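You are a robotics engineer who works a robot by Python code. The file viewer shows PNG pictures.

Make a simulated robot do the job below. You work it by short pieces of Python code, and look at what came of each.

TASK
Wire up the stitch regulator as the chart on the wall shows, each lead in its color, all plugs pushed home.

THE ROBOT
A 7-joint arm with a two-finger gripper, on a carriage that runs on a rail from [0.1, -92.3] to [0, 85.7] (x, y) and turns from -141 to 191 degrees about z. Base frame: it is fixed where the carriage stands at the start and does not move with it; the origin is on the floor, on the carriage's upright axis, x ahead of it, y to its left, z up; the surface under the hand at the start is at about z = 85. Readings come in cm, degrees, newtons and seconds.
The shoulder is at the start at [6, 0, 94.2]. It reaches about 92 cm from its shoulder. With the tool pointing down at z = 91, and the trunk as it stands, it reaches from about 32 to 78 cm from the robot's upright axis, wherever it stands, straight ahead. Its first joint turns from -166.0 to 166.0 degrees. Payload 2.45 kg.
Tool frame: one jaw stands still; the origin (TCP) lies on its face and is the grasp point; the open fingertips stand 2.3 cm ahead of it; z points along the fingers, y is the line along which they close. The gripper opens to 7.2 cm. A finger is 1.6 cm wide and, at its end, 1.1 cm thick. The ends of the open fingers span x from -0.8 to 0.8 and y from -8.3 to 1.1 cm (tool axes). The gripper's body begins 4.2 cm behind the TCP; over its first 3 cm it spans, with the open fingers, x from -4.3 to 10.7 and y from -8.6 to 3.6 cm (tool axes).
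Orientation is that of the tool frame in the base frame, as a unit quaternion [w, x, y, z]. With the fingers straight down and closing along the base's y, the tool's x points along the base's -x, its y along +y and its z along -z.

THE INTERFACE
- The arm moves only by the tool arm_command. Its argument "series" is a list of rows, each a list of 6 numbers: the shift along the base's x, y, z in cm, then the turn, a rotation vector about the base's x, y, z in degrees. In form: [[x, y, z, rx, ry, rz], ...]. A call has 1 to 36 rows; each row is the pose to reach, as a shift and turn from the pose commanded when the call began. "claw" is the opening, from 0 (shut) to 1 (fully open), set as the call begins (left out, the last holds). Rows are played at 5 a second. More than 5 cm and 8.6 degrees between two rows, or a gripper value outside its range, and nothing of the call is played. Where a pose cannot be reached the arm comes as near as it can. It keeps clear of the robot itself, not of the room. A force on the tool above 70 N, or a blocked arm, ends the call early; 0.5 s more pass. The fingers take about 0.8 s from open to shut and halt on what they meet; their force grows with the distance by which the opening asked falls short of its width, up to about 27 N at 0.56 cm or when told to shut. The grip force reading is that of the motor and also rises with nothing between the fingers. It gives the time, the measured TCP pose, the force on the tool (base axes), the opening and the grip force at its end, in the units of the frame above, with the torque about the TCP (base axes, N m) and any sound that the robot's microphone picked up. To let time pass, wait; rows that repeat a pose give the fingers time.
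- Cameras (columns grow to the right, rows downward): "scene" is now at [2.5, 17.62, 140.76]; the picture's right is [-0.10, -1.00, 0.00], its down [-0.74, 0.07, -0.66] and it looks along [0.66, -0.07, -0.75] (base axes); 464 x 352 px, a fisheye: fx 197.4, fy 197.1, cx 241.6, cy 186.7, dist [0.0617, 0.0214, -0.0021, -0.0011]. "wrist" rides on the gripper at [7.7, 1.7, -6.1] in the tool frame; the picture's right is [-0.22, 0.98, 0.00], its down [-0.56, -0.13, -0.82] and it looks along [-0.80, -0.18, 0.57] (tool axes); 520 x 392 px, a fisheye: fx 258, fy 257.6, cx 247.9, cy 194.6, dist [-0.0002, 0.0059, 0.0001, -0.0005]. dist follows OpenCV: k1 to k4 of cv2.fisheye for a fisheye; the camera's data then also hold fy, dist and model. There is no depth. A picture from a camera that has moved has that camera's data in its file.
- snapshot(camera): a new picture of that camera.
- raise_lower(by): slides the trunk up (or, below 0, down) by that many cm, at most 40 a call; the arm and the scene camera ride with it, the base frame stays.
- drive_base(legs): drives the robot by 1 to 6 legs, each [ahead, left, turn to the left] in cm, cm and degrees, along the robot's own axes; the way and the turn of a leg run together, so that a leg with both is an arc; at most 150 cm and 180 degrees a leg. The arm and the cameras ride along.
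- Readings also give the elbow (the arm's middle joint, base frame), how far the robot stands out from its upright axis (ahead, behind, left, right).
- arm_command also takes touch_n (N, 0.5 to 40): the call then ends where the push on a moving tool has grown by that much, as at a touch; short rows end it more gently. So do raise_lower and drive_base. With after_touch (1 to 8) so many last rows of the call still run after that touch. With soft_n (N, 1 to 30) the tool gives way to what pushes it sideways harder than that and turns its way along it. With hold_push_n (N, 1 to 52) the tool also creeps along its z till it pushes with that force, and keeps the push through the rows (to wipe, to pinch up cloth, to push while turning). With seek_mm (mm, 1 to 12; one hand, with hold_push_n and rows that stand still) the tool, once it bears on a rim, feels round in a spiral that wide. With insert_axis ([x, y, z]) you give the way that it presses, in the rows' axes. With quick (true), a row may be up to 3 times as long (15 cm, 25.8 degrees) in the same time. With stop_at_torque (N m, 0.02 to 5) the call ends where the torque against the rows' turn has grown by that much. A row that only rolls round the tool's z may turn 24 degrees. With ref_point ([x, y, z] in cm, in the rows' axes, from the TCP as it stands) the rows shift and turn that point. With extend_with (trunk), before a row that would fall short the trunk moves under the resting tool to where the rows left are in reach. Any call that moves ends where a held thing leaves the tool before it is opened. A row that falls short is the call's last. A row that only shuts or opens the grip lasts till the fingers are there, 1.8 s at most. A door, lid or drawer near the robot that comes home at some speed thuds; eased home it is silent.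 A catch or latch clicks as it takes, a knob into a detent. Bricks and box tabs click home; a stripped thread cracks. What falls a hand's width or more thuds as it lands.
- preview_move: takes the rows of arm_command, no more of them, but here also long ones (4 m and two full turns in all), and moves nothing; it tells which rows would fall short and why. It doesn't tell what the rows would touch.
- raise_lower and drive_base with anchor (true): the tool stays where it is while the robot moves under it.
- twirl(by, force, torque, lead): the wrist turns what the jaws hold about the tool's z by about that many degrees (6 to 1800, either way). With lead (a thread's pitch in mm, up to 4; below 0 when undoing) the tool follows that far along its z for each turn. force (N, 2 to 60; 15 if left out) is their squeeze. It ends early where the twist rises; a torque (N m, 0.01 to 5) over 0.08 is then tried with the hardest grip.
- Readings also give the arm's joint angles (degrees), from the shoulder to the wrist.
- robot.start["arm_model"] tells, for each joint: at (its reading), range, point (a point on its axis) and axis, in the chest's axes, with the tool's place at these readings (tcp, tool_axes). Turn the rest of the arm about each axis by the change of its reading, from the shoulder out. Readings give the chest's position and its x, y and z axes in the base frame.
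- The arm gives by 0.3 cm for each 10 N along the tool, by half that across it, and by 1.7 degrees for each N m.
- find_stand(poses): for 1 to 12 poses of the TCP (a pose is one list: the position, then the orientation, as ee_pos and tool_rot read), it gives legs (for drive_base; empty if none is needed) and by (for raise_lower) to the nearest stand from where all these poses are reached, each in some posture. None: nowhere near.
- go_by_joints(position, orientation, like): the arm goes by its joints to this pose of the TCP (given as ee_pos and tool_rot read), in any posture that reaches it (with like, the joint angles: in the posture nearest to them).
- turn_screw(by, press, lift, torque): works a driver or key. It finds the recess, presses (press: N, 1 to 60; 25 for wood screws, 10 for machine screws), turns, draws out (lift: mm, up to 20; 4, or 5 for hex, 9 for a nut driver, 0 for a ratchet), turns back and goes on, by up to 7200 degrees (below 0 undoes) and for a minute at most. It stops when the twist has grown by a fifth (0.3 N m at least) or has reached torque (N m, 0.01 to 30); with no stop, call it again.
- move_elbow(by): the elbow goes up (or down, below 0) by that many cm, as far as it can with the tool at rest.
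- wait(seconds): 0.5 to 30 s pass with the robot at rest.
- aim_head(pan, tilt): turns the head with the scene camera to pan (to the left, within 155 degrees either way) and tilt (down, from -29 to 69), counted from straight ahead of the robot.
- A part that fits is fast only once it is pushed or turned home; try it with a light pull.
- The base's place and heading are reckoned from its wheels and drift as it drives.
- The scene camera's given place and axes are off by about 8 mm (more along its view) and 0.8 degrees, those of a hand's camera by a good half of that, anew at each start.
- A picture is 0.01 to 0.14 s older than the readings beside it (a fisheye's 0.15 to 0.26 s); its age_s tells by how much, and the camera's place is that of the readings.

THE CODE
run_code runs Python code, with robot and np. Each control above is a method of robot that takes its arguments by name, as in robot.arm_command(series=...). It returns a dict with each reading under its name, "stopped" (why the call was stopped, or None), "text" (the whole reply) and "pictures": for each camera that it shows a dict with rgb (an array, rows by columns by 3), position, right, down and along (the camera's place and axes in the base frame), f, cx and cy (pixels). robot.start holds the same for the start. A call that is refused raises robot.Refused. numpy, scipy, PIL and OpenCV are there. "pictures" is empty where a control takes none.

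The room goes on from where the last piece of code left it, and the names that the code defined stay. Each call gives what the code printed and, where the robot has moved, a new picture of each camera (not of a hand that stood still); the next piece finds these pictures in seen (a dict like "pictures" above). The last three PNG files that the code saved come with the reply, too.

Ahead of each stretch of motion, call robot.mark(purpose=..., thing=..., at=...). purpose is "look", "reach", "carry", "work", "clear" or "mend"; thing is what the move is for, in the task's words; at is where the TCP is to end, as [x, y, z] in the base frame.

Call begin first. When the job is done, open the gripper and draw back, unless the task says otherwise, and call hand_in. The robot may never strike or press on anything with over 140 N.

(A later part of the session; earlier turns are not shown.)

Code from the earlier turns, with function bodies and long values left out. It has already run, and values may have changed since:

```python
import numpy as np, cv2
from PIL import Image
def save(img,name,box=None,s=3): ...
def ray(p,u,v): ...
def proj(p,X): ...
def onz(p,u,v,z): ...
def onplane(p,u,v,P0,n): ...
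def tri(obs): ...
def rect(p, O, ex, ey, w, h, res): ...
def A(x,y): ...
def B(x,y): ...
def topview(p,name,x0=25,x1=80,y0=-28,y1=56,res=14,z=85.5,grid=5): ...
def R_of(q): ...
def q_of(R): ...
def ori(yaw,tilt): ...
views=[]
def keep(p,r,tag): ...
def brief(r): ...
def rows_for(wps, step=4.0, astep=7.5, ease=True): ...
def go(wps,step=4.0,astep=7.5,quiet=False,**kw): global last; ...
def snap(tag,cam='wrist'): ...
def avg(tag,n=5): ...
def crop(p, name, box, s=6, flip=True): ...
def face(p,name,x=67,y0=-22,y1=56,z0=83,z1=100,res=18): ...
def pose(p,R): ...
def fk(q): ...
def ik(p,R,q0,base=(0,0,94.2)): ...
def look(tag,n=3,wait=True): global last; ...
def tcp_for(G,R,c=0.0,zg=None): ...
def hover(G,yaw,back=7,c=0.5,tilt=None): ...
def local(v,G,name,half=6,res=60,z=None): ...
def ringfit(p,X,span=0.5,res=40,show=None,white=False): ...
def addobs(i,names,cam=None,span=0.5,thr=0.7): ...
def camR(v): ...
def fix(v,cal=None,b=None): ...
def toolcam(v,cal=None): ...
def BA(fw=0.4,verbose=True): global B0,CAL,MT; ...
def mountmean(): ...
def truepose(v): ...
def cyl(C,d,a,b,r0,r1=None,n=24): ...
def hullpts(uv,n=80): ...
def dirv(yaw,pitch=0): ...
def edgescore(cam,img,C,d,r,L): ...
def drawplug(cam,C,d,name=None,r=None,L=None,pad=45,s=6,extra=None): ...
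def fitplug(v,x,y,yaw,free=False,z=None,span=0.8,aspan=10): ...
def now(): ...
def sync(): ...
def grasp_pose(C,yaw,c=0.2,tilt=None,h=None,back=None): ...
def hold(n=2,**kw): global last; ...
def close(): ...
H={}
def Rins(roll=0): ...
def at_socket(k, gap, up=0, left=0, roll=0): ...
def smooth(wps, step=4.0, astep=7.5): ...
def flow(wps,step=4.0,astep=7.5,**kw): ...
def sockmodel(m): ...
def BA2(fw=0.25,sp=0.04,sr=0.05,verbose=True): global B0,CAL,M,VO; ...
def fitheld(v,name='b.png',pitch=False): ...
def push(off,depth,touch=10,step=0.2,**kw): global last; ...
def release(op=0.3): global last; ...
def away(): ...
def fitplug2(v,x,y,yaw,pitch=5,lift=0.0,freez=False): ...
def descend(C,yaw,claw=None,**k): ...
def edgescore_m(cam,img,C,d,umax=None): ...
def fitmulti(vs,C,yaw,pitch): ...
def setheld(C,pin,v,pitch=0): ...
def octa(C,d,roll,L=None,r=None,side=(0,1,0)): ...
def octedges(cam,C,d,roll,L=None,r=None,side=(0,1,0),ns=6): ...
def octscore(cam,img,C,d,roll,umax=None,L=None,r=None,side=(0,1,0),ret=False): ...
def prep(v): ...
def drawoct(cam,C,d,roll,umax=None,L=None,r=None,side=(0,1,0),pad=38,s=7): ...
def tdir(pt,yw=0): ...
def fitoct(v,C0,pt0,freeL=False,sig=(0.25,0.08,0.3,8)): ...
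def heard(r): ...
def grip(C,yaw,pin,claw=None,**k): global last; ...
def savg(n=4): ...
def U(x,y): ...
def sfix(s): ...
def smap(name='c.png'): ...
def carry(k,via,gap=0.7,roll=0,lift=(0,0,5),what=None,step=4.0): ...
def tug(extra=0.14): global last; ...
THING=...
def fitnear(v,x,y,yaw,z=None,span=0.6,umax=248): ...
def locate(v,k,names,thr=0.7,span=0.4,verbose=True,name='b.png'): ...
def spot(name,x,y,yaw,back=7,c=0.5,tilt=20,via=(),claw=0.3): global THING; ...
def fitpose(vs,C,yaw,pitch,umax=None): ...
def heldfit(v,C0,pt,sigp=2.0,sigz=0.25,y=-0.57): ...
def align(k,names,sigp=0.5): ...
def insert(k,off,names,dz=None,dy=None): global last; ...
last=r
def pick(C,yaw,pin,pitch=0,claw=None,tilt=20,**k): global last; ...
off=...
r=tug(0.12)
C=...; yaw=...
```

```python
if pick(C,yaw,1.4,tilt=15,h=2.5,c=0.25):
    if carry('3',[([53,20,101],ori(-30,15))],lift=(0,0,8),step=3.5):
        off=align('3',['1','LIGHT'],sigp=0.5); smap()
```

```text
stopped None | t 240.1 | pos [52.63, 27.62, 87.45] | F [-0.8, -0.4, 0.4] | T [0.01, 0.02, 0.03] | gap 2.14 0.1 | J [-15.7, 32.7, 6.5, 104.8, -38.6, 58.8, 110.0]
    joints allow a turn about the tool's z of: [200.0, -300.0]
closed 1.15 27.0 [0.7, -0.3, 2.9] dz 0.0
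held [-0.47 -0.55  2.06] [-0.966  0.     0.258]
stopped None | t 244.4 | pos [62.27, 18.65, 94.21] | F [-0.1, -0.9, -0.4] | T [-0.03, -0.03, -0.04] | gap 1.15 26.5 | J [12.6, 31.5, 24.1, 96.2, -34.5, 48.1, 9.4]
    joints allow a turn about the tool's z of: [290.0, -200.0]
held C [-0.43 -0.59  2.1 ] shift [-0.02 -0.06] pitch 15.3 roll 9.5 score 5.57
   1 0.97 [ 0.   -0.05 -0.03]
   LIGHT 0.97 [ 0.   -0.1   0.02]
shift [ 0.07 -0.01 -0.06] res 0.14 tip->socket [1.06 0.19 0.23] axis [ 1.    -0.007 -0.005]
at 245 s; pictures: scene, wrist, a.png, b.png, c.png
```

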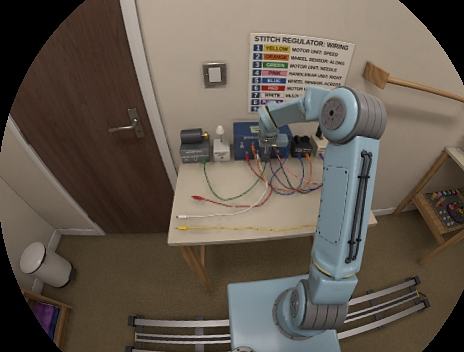

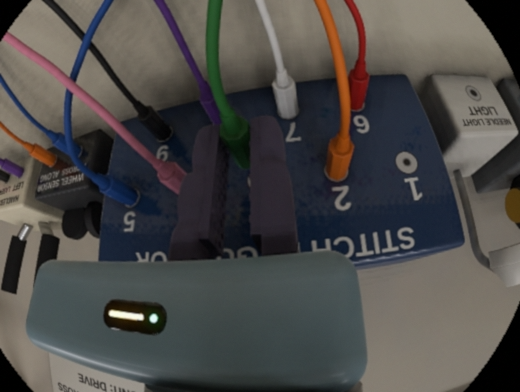

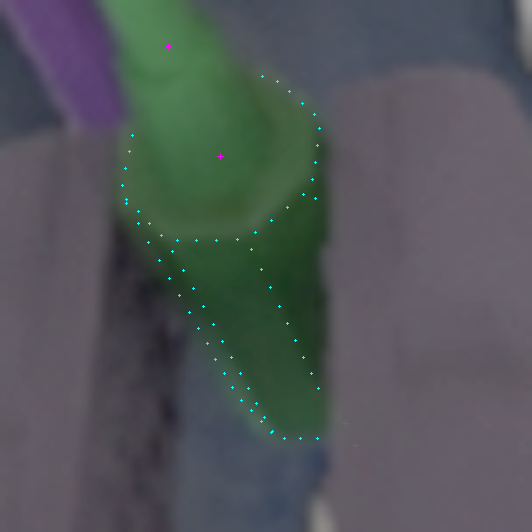

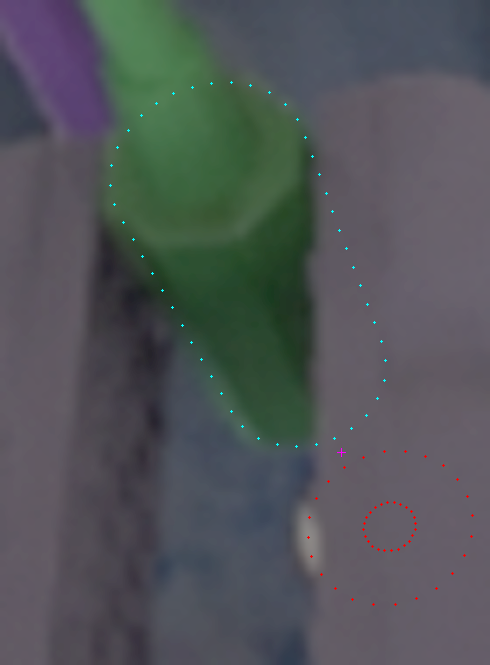

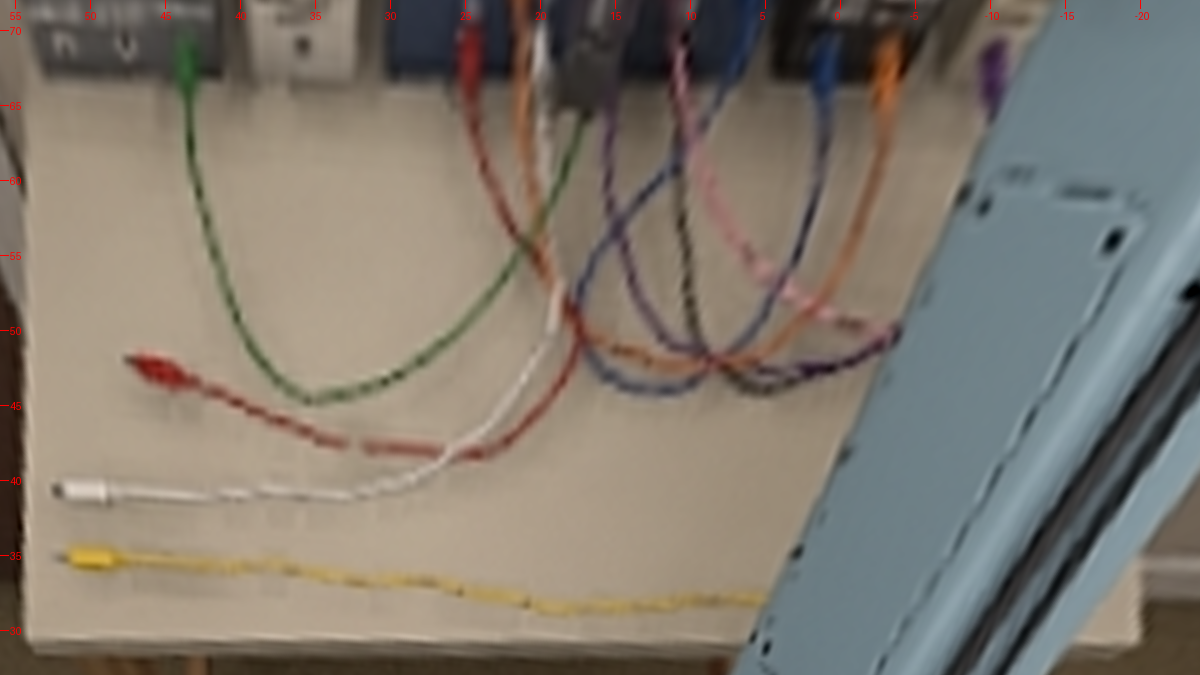

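```python
ok,o=insert('3',off,['1','LIGHT'],dy=0.11,dz=0.21)
```

```text
stopped None | t 246.4 | pos [63.94, 18.8, 94.41] | F [-3.9, -1.3, -5.3] | T [-0.01, 0.22, -0.1] | gap 1.15 27.1 | J [11.6, 33.4, 23.7, 92.1, -35.1, 51.3, 8.1]
    joints allow a turn about the tool's z of: [290.0, -200.0]
stopped None | t 247.6 | pos [64.95, 18.86, 94.35] | F [-21.7, -5.9, -2.6] | T [-0.1, 0.37, -0.18] | gap 1.15 27.3 | J [10.9, 35.0, 23.3, 89.1, -35.7, 53.5, 7.2]
    joints allow a turn about the tool's z of: [280.0, -190.0]
    heard: snap
mean F [-20.74, -5.47, -1.94] []
shift [-0.07  0.06  0.07] res 0.28 tip->socket [-1.47  0.01  0.06] axis [ 1.    -0.015 -0.021]
at 248 s; pictures: scene, wrist, b.png
```

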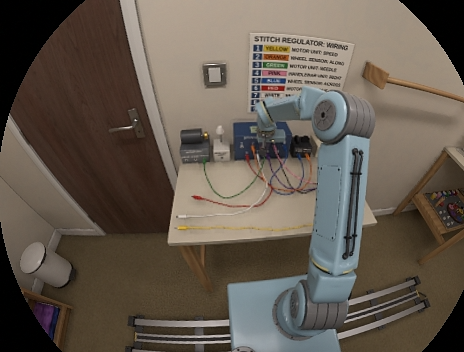

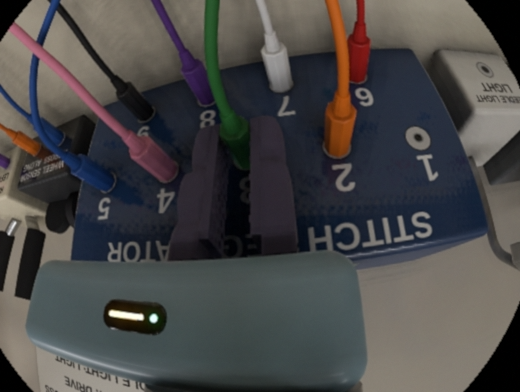

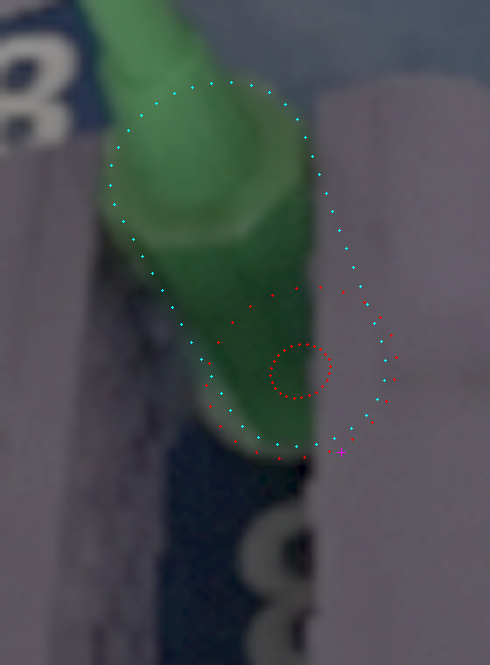

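```python
r=tug(0.1)
if not heard(r):
    release(0.28)
    v=spot('red lead, left plug',47.3,45.4,72,tilt=17,back=6,via=[([53,30,102],ori(35,17))],claw=0.3)
    C,yaw,im=fitplug(v,47.3,45.4,72,span=0.8,aspan=7); Image.fromarray(im).save('b.png')
```

```text
tug 0.83 F [4.6, -1.3, -4.1] [64.92, 18.84, 94.31] []
opened 1.97 [0.7, 1.4, -0.4] []
stopped None | t 252.8 | pos [45.47, 43.56, 93.11] | F [0.2, 0.4, 0.6] | T [0.02, 0.02, 0.03] | gap 2.18 0.1 | J [4.3, 29.6, 48.5, 112.0, -32.4, 40.7, -28.3]
    joints allow a turn about the tool's z of: [340.0, -170.0]
plug [47.17 45.35 85.71] yaw 70.5 r 0.61 L 2.75 score 18.8
at 253 s; pictures: scene, wrist, a.png, b.png
```

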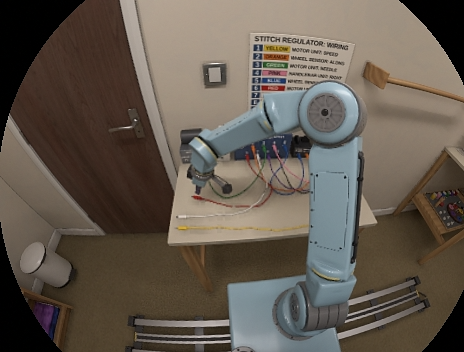

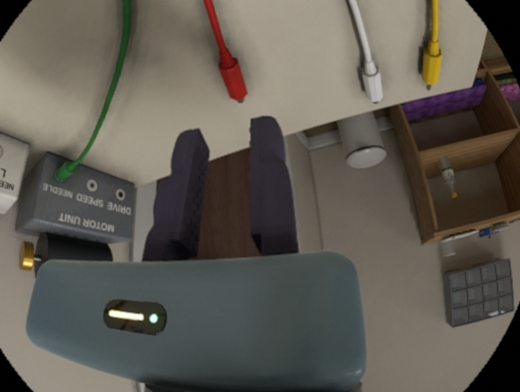

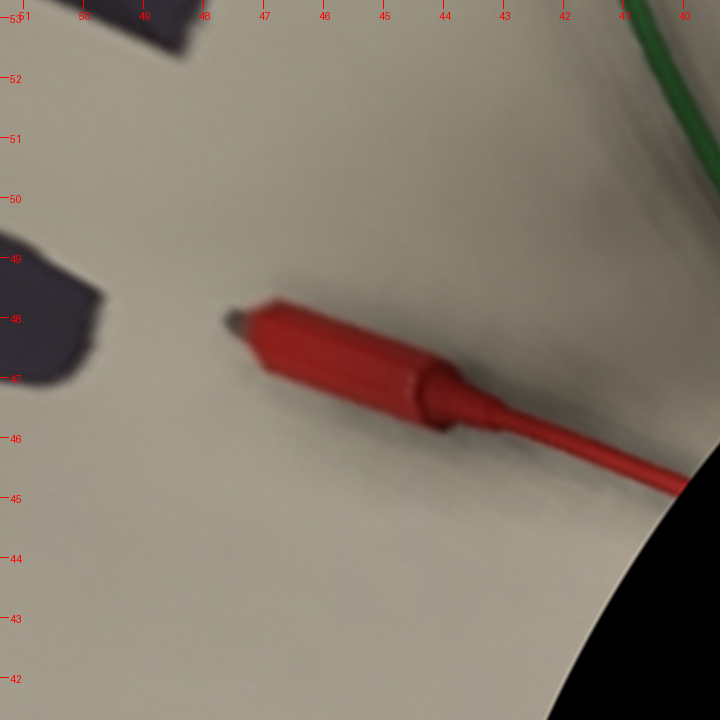

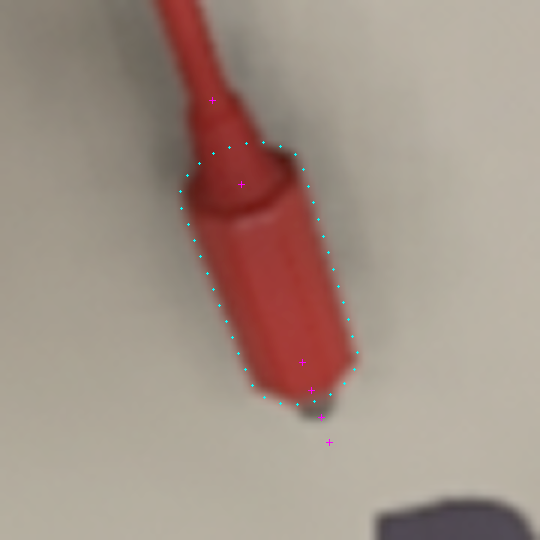

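```python
if pick(C,yaw,1.0,tilt=17,h=2.5,c=0.25):
    if carry('DRIVE',[([54,47,95],ori(25,17))],lift=(0.5,-1,5),step=2.5):
        off=align('DRIVE',['SPEED','LIGHT','1'],sigp=0.5); print(last.get('mean force')); smap()
```

```text
stopped None | t 254.6 | pos [46.12, 44.8, 87.87] | F [-0.2, 0.2, 0.1] | T [0.03, 0.03, -0.02] | gap 2.18 0.1 | J [-2.5, 34.5, 41.4, 112.9, -35.2, 32.4, -20.2]
    joints allow a turn about the tool's z of: [340.0, -170.0]
closed 1.14 27.1 [1.8, 0.8, 3.3] dz -0.24
held [-0.05 -0.55  2.11] [-0.955  0.     0.295]
stopped None | t 258.7 | pos [63.44, 51.64, 88.92] | F [0.1, 0.6, -0.5] | T [0.02, -0.01, 0.03] | gap 1.14 26.4 | J [-29.3, 49.5, 11.4, 68.4, -40.3, 59.2, 33.7]
    joints allow a turn about the tool's z of: [210.0, -210.0]
held C [-0.13 -0.59  2.04] shift [-0.02  0.11] pitch 17.3 roll -11.5 score 6.43
   SPEED 0.52 [ 0.   -0.13  0.02]
   LIGHT 0.97 [ 0.   -0.08  0.03]
   1 0.97 [ 0.   -0.15  0.03]
shift [-0.04 -0.04  0.04] res 0.12 tip->socket [0.73 0.15 0.04] axis [1.    0.002 0.003]
[0.1, -0.12, -0.26]
at 259 s; pictures: scene, wrist, a.png, b.png, c.png
```

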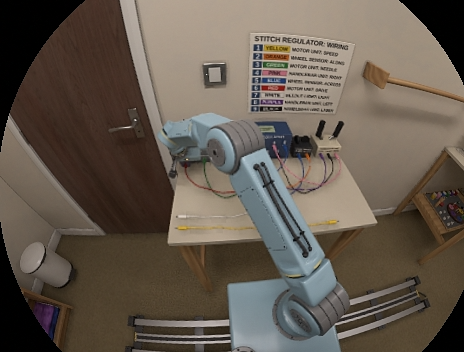

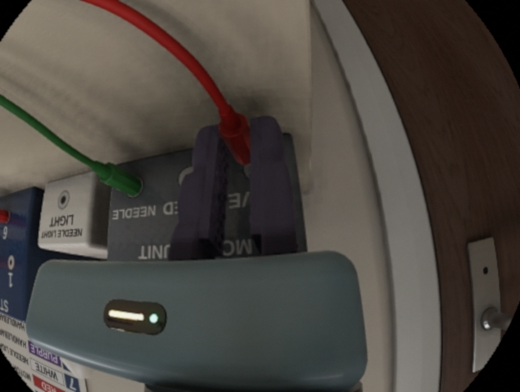

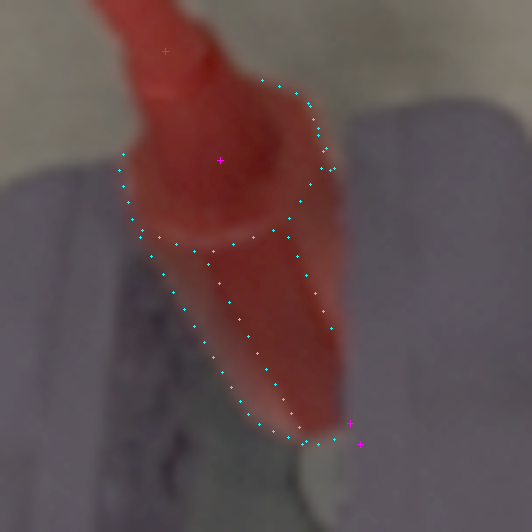

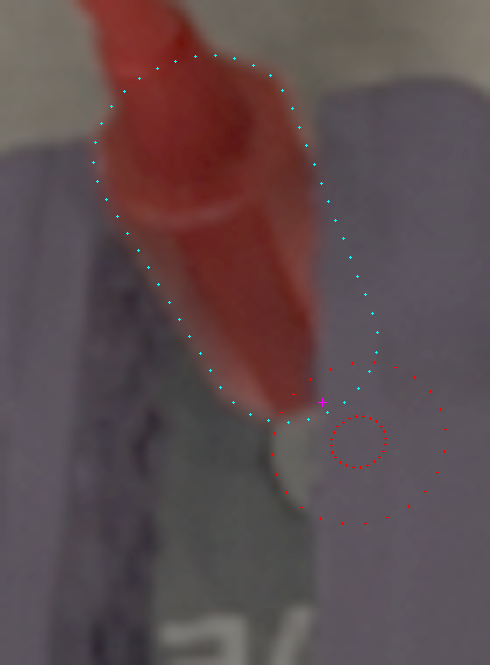

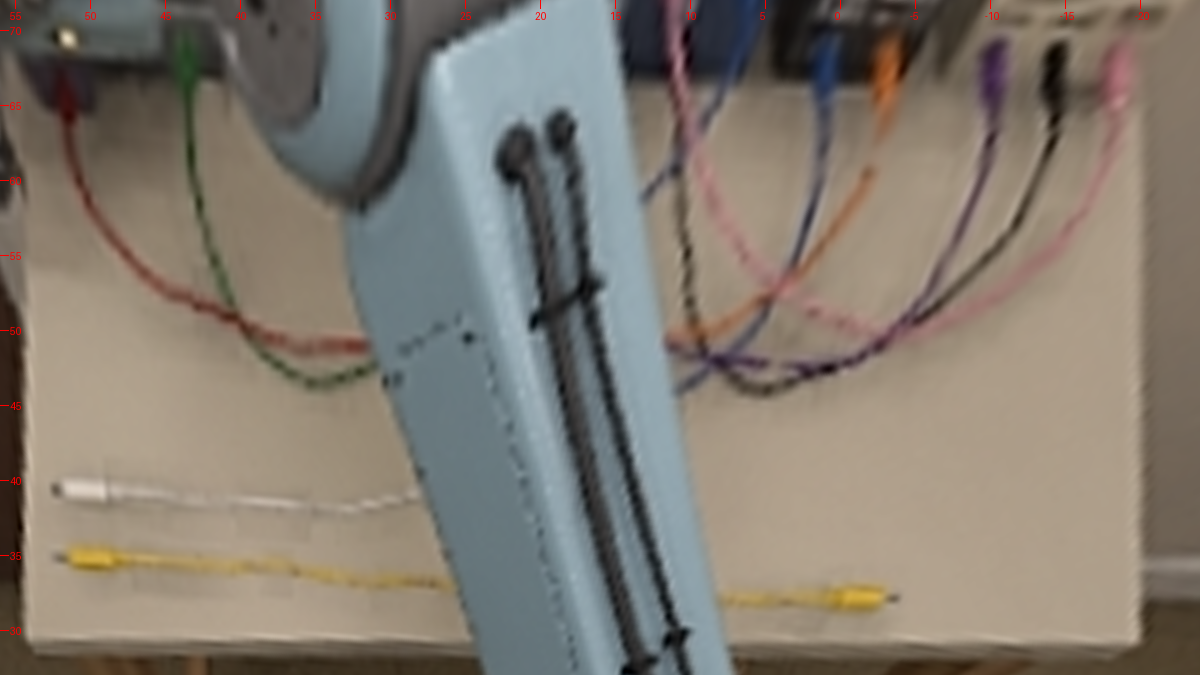

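```python
ok,o=insert('DRIVE',off,['SPEED','LIGHT','1'],dy=0.06,dz=0.05)
```

```text
stopped None | t 260.4 | pos [64.23, 51.87, 89.16] | F [-5.6, -0.7, -0.1] | T [-0.05, 0.1, -0.05] | gap 1.14 26.8 | J [-29.1, 51.1, 11.5, 64.7, -40.3, 62.0, 31.3]
    joints allow a turn about the tool's z of: [210.0, -210.0]
stopped None | t 261.4 | pos [64.89, 51.74, 89.1] | F [-17.4, -1.0, 0.8] | T [-0.02, 0.23, -0.07] | gap 1.14 27.4 | J [-28.9, 52.4, 11.5, 62.0, -40.2, 64.0, 29.5]
    joints allow a turn about the tool's z of: [200.0, -210.0]
    heard: snap
mean F [-15.96, -2.12, 0.28] []
shift [ 0.04 -0.07  0.08] res 0.02 tip->socket [-0.88 -0.03 -0.09] axis [ 1.    -0.006 -0.014]
at 262 s; pictures: scene, wrist, b.png
```

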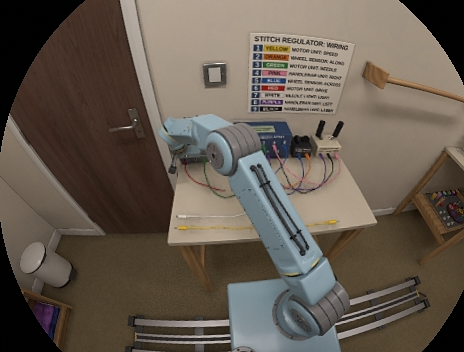

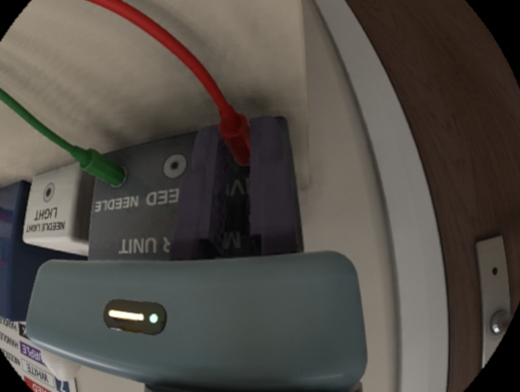

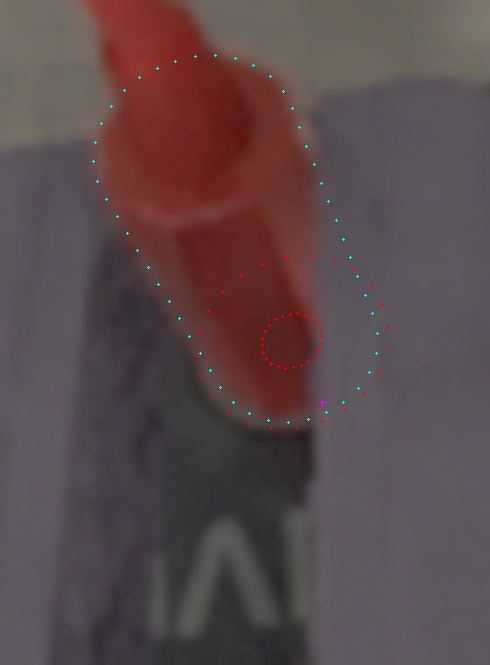

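```python
r=tug(0.16)
vt={w['tag']:w for w in views}
X,e=tri([(fix(vt['al6']),446,350),(fix(vt['al2']),464,277),(fix(vt['driven2']),150,108),(fix(vt['al7']),486,320),(fix(views[0]),347,185)]); print('shade',X.round(1),e)
crop(vt['al2'],'a.png',(360,60,520,320),4)
```

```text
tug 0.72 F [2.4, 5.3, -1.1] [64.86, 51.71, 89.07] []
shade [ 68.9  35.7 100. ] [array([-0.4, -1.7]), array([ 1.7, -0.9]), array([-0.8, -0.7]), array([0.4, 0.3]), array([-0.1,  1.5])]
at 263 s; pictures: scene, wrist, a.png
```

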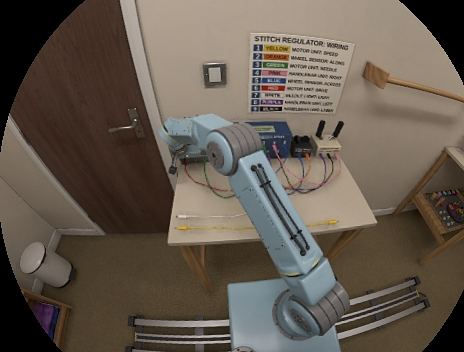

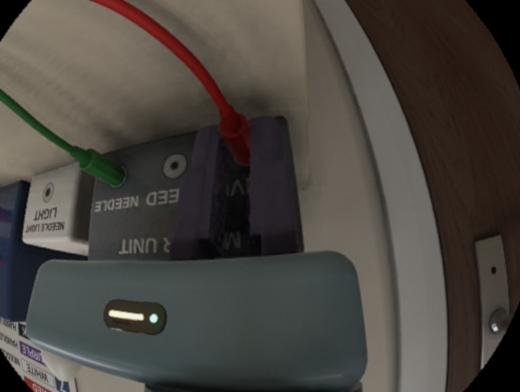

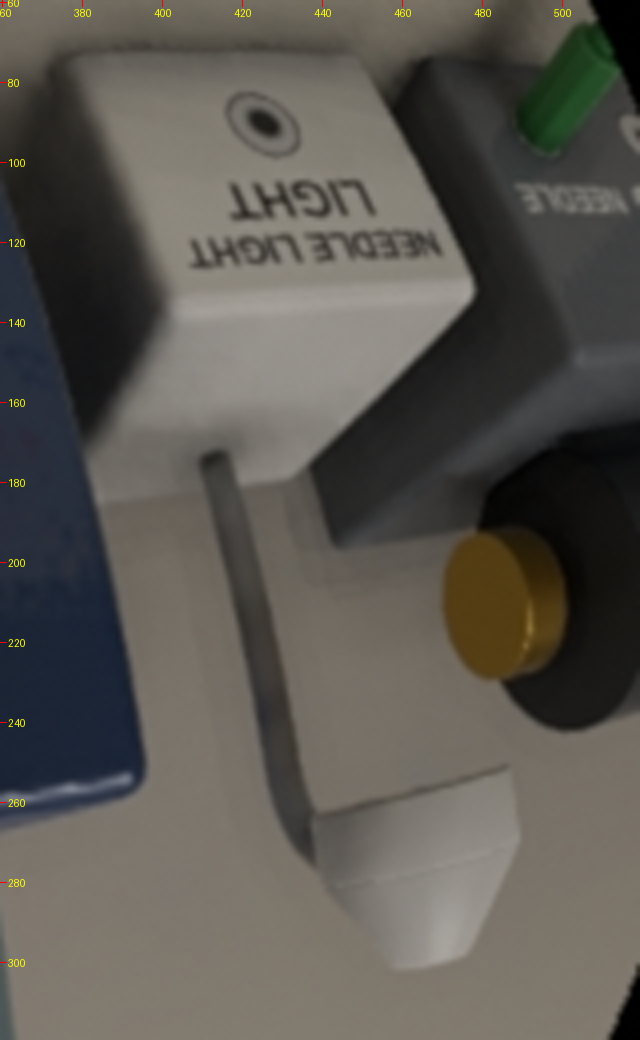

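```python
release(0.28)
v=spot('white lead, left plug',39.2,50.3,88,tilt=22,back=6,via=[([50,50,98],ori(40,22))],claw=0.3)
C,yaw,im=fitplug(v,39.2,50.3,88,span=0.8,aspan=7); Image.fromarray(im).save('b.png'); smap();
```

```text
opened 1.96 [0.3, 1.7, -0.2] []
stopped None | t 266.5 | pos [37.88, 47.18, 93.41] | F [0.4, -0.3, 0.5] | T [0.01, 0.0, 0.01] | gap 2.18 0.1 | J [6.6, 28.0, 58.5, 120.4, -28.2, 32.3, -34.4]
    joints allow a turn about the tool's z of: [360.0, -170.0]
plug [39.06 51.29 85.71] yaw 88.8 r 0.61 L 2.75 score 12.7
at 267 s; pictures: scene, wrist, a.png, b.png, c.png
```

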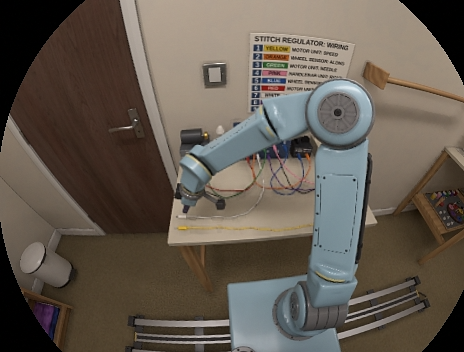

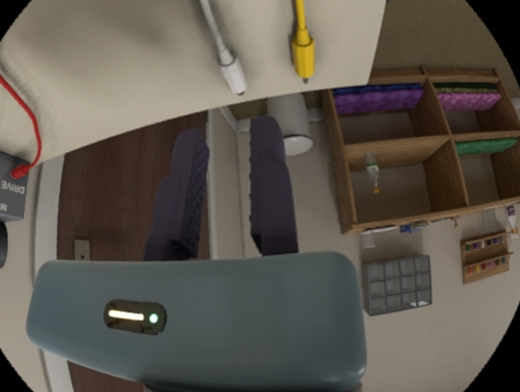

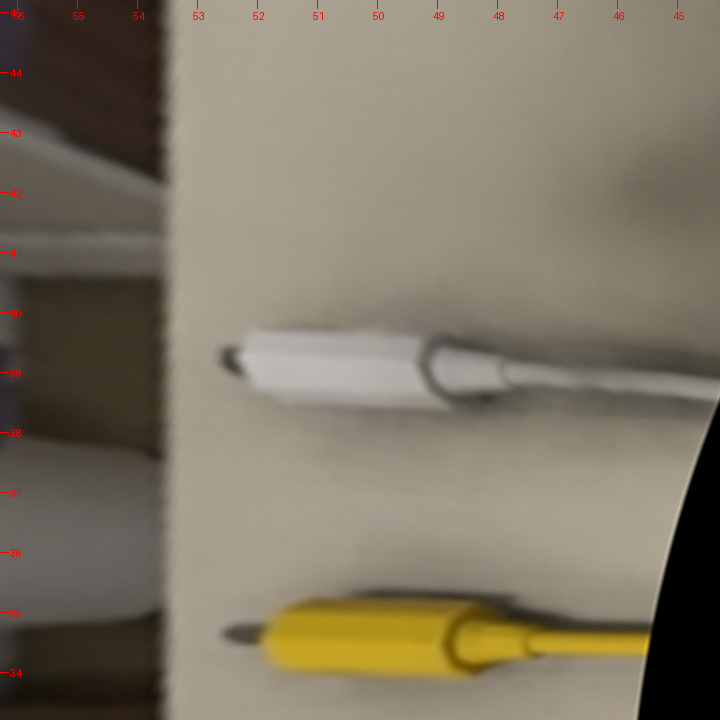

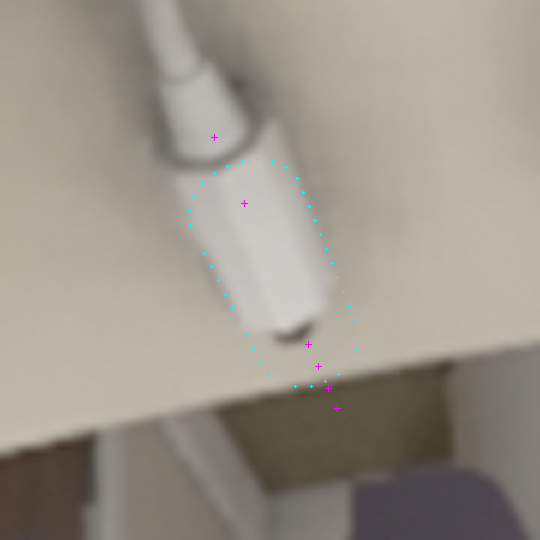

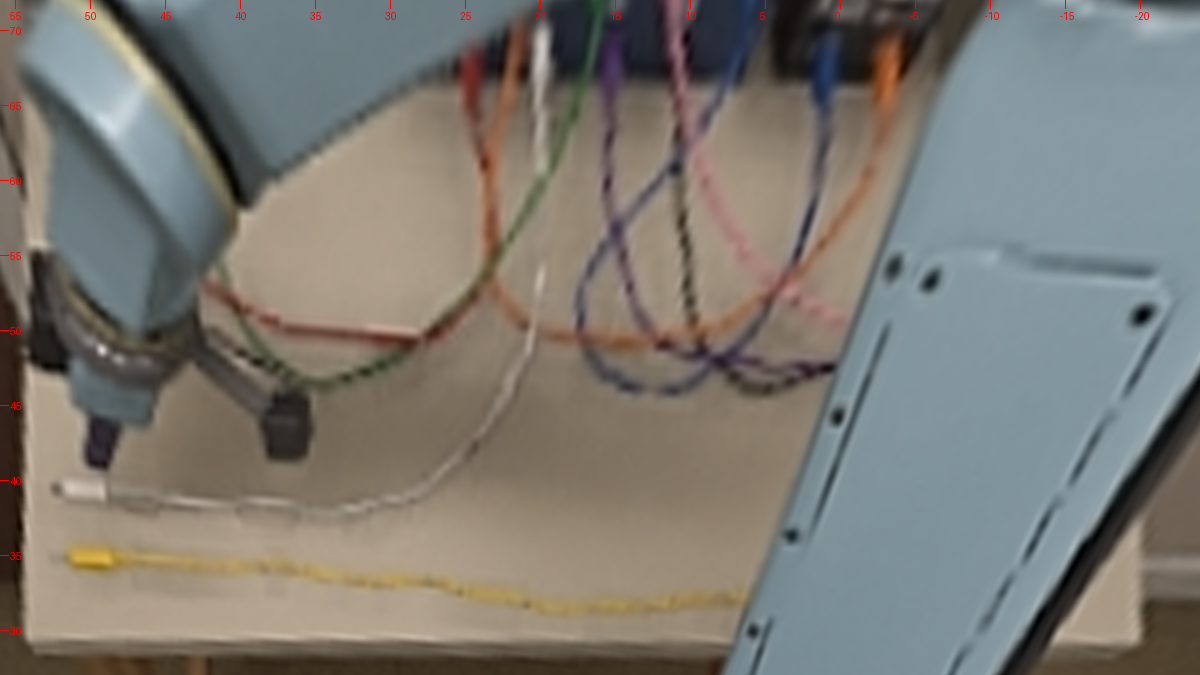

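```python
C=np.array([39.08,50.22,85.7]); yaw=87
if pick(C,yaw,1.0,tilt=22,h=2.48,c=0.28,back=0.4):
    H0=H['C'].copy()
    if carry('LIGHT',[([50,40,98],ori(30,22))],lift=(0.5,-2,6),step=3.5):
        v=look('alLIGHT'); H['C'][1]=-0.585
        off=locate(v,'LIGHT',['1','SPEED']); smap()
```

```text
stopped None | t 268.5 | pos [38.42, 48.98, 87.46] | F [-0.3, -3.1, 6.9] | T [-0.09, -0.03, 0.0] | gap 2.18 0.1 | J [-5.0, 33.7, 46.7, 120.2, -32.4, 23.9, -26.2]
    joints allow a turn about the tool's z of: [350.0, -170.0]
CHECK: force on the way down
at 269 s; pictures: scene, wrist
```

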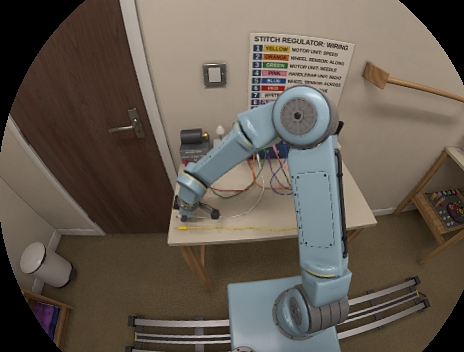

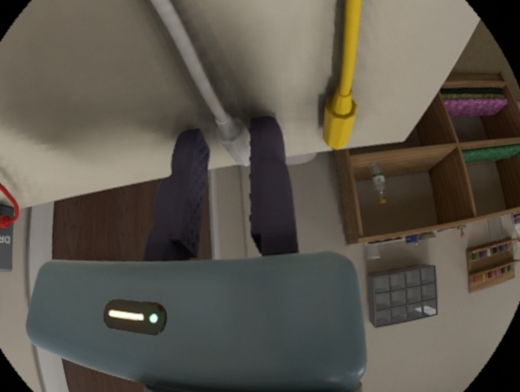

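```python
r=robot.arm_command(series=[[0,0,0.22,0,0,0]],claw=0.0); last=r; brief(r)
vv=dict(robot.snapshot(camera='wrist')['pictures']['wrist']); setheld(C,1.0,vv); sync()
if 1.08<r['finger_gap']<1.25:
    if carry('LIGHT',[([50,40,98],ori(30,22))],lift=(0.5,-2,6),step=3.5):
        v=look('alLIGHT'); H['C'][1]=-0.585
        off=locate(v,'LIGHT',['1','SPEED']); smap()
```

```text
stopped None | t 269.3 | pos [38.34, 49.16, 87.55] | F [-0.9, -0.1, 0.2] | T [0.0, -0.01, 0.0] | gap 1.18 27.2 | J [-5.4, 33.6, 46.6, 120.2, -32.4, 23.9, -26.0]
    joints allow a turn about the tool's z of: [350.0, -170.0]
held [-0.21 -0.55  2.11] [-0.929  0.     0.369]
stopped None | t 273.0 | pos [63.3, 36.05, 89.2] | F [-0.1, 0.2, 0.3] | T [-0.02, -0.02, 0.0] | gap 1.18 27.4 | J [-16.7, 37.5, 8.6, 93.3, -35.0, 36.4, 33.0]
    joints allow a turn about the tool's z of: [230.0, -220.0]
   1 0.65 [ 0.   -0.08 -0.03]
   SPEED 0.92 [0.   0.03 0.  ]
shift [-0.01  0.02  0.01] res 0.01 tip->socket [ 0.57  0.27 -0.16] axis [1.    0.008 0.004]
at 273 s; pictures: scene, wrist, b.png, c.png
```

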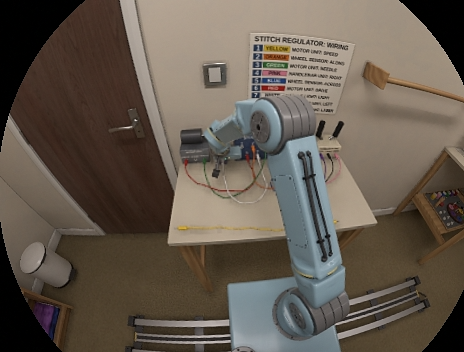

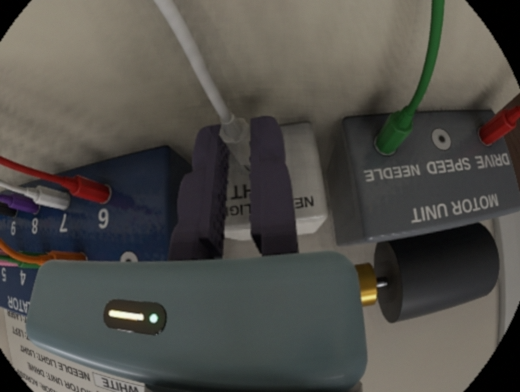

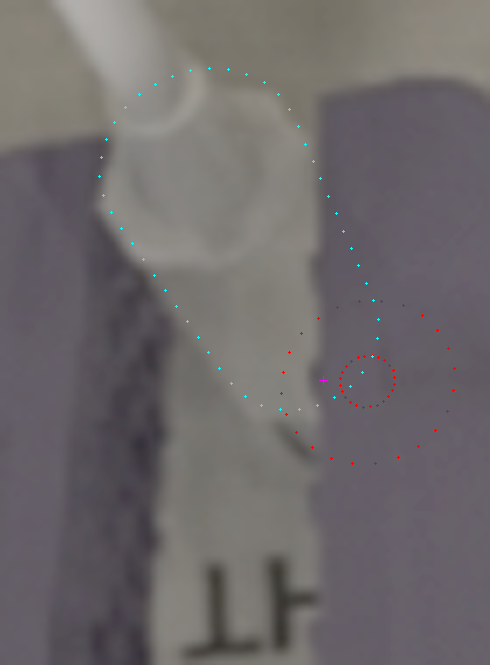

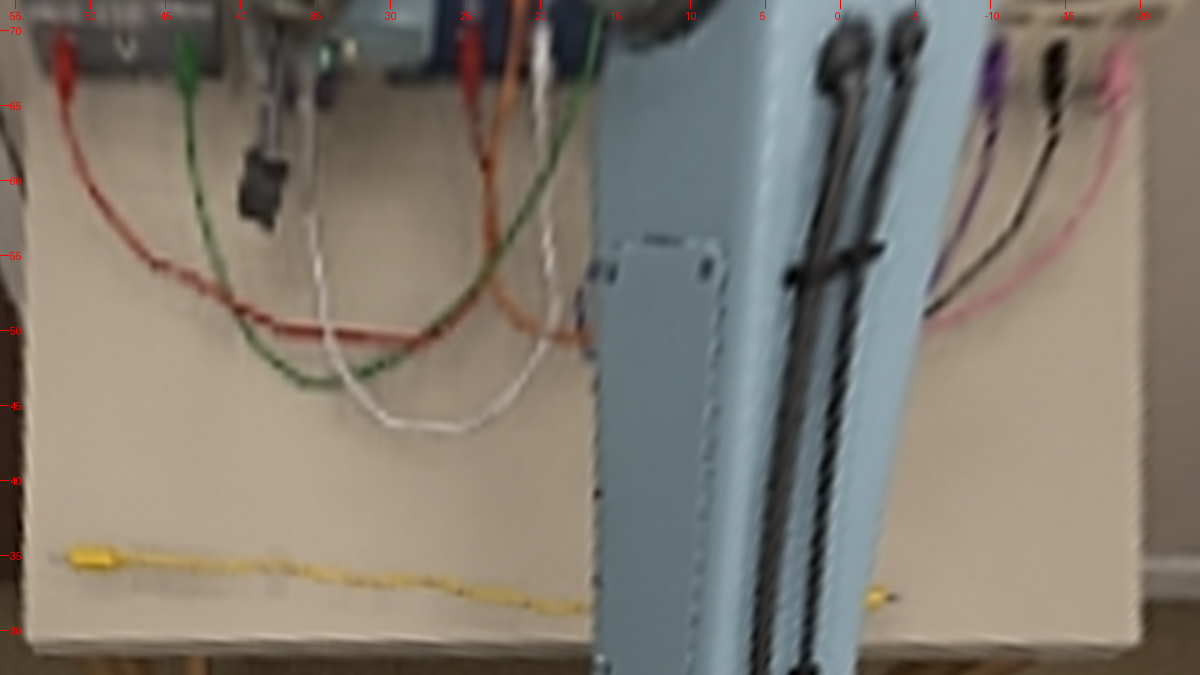

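```python
H['C']=H['C']+0.24*H['d']+[0,0,-0.02]
off=locate(views[-1],'LIGHT',['1','SPEED'],thr=0.6,verbose=False)
```

```text
shift [-0.07 -0.02  0.  ] res 0.53 tip->socket [ 0.28  0.22 -0.19] axis [1.    0.008 0.004]
at 273 s; pictures: b.png
```

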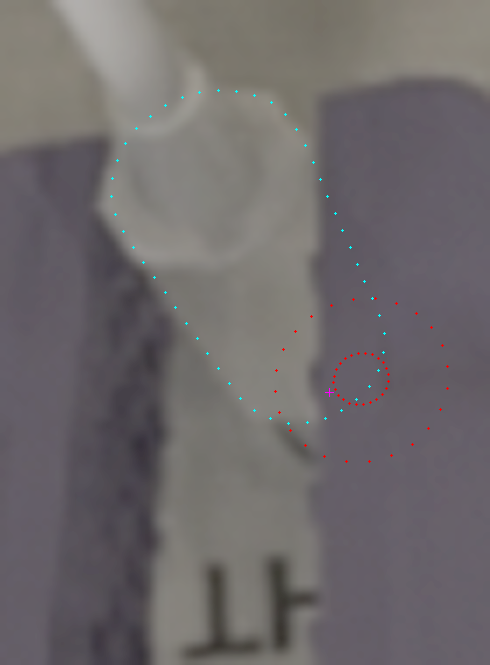

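```python
robot.mark(purpose='work',thing=THING+' into socket LIGHT',at=list(map(float,at_socket('LIGHT',-1.0)[0])))
r=robot.arm_command(series=[[x,0.2,-0.17,0,0,0] for x in (0.0,0.25,0.5,0.78)],touch_n=7); last=r; brief(r)
if r['stopped'] is None: r=push([0,0,0],1.0,touch=22,step=0.3)
v=look('inLIGHT'); print(last.get('mean force'),last['wrist_torque']); o=locate(v,'LIGHT',['1','SPEED'],thr=0.6,verbose=False)
```

```text
stopped None | t 274.8 | pos [63.93, 36.22, 88.96] | F [-3.7, -2.1, 1.5] | T [-0.06, -0.01, -0.05] | gap 1.18 27.1 | J [-17.0, 38.6, 8.4, 91.6, -35.1, 37.3, 32.8]
    joints allow a turn about the tool's z of: [230.0, -220.0]
stopped None | t 275.9 | pos [64.7, 36.3, 88.99] | F [-10.1, -0.1, 1.9] | T [-0.04, 0.11, -0.06] | gap 1.18 26.7 | J [-16.4, 39.6, 8.9, 89.5, -34.8, 38.8, 31.1]
    joints allow a turn about the tool's z of: [230.0, -220.0]
    heard: snap
[-9.55, -0.65, 2.52] [-0.03, 0.1, -0.07]
shift [0.   0.   0.01] res 0.0 tip->socket [-1.16 -0.01  0.  ] axis [ 1.     0.004 -0.001]
at 276 s; pictures: scene, wrist, b.png
```

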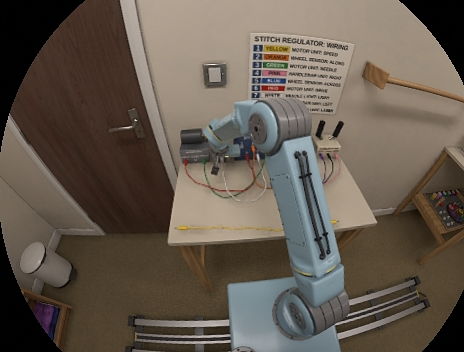

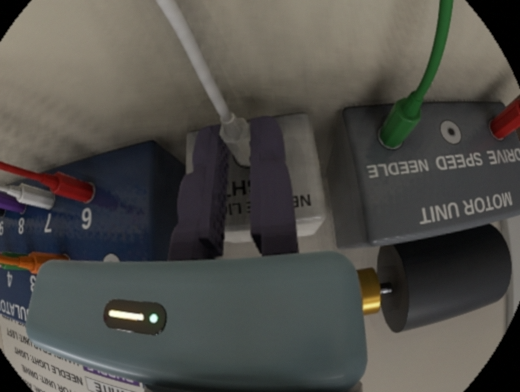

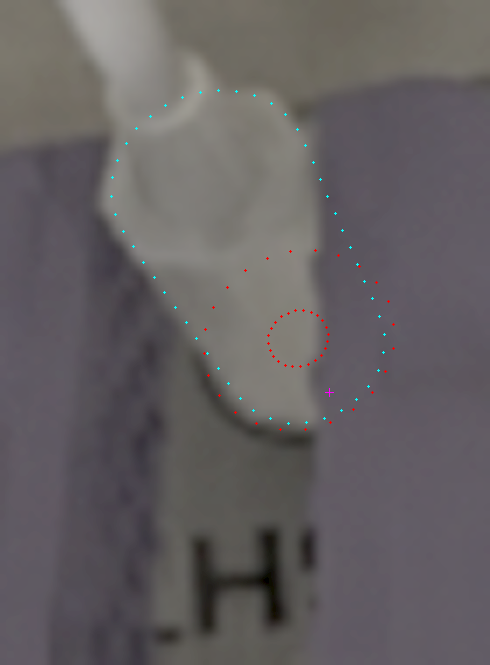

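```python
r=tug(0.14)
if not heard(r):
    release(0.28)
    v=spot('yellow lead, left plug',34.55,49.85,88,tilt=17,back=6,via=[([47,43,99],ori(45,20))],claw=0.3)
    C,yaw,im=fitplug(v,34.55,49.85,88,span=0.5,aspan=7); Image.fromarray(im).save('b.png')
```

```text
tug 0.47 F [5.8, -0.3, 1.8] [64.67, 36.29, 88.96] []
opened 1.96 [0.5, 0.5, 0.2] []
stopped None | t 281.1 | pos [33.22, 47.27, 93.2] | F [0.4, -0.9, 0.7] | T [0.0, 0.03, -0.02] | gap 2.17 0.1 | J [-3.1, 21.7, 51.4, 123.7, -23.0, 33.8, -34.2]
    joints allow a turn about the tool's z of: [360.0, -170.0]
plug [34.59 49.87 85.71] yaw 88.2 r 0.61 L 2.75 score 14.3
at 282 s; pictures: scene, wrist, a.png, b.png
```

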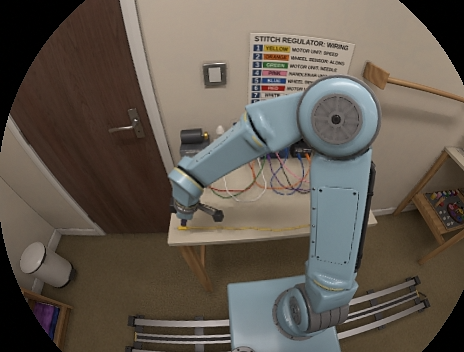

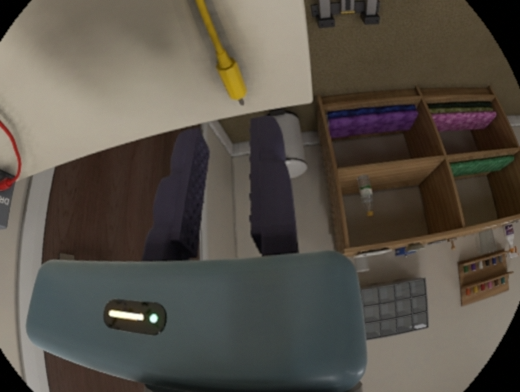

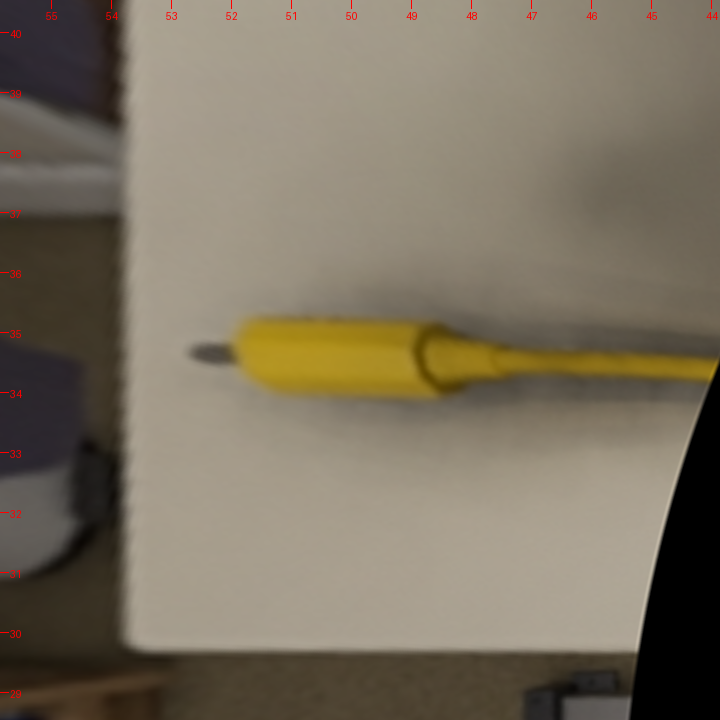

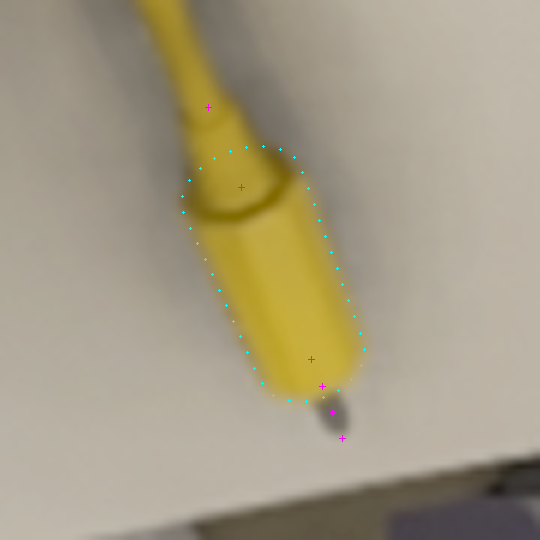

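```python
if pick(C,yaw,1.4,tilt=17,h=2.53,c=0.25):
    if carry('SPEED',[([50,47,100],ori(25,17))],lift=(1.5,-0.5,7),step=3.2):
        off=align('SPEED',['LIGHT','1'],sigp=0.5); smap()
```

```text
stopped None | t 282.9 | pos [33.62, 49.03, 87.69] | F [-0.2, 0.6, -0.1] | T [-0.01, -0.03, 0.02] | gap 2.17 0.1 | J [-13.6, 28.1, 41.4, 124.5, -28.2, 24.8, -25.4]
    joints allow a turn about the tool's z of: [350.0, -180.0]
closed 1.17 26.7 [0.0, -0.2, -1.0] dz 0.0
held [-0.24 -0.55  2.1 ] [-0.958  0.     0.287]
stopped None | t 287.6 | pos [62.97, 47.8, 88.87] | F [0.5, -0.5, 0.2] | T [0.0, 0.02, 0.01] | gap 1.17 27.2 | J [-26.5, 46.2, 10.2, 75.3, -37.2, 54.6, 32.5]
    joints allow a turn about the tool's z of: [220.0, -220.0]
held C [-0.26 -0.57  2.08] shift [-0.    0.03] pitch 16.6 roll 9.3 score 7.0
   LIGHT 0.59 [ 0.    0.27 -0.78]
   1 0.97 [ 0.   -0.1   0.05]
shift [-0.04 -0.03  0.05] res 0.02 tip->socket [ 0.48 -0.11  0.21] axis [1.    0.    0.004]
at 288 s; pictures: scene, wrist, a.png, b.png, c.png
```

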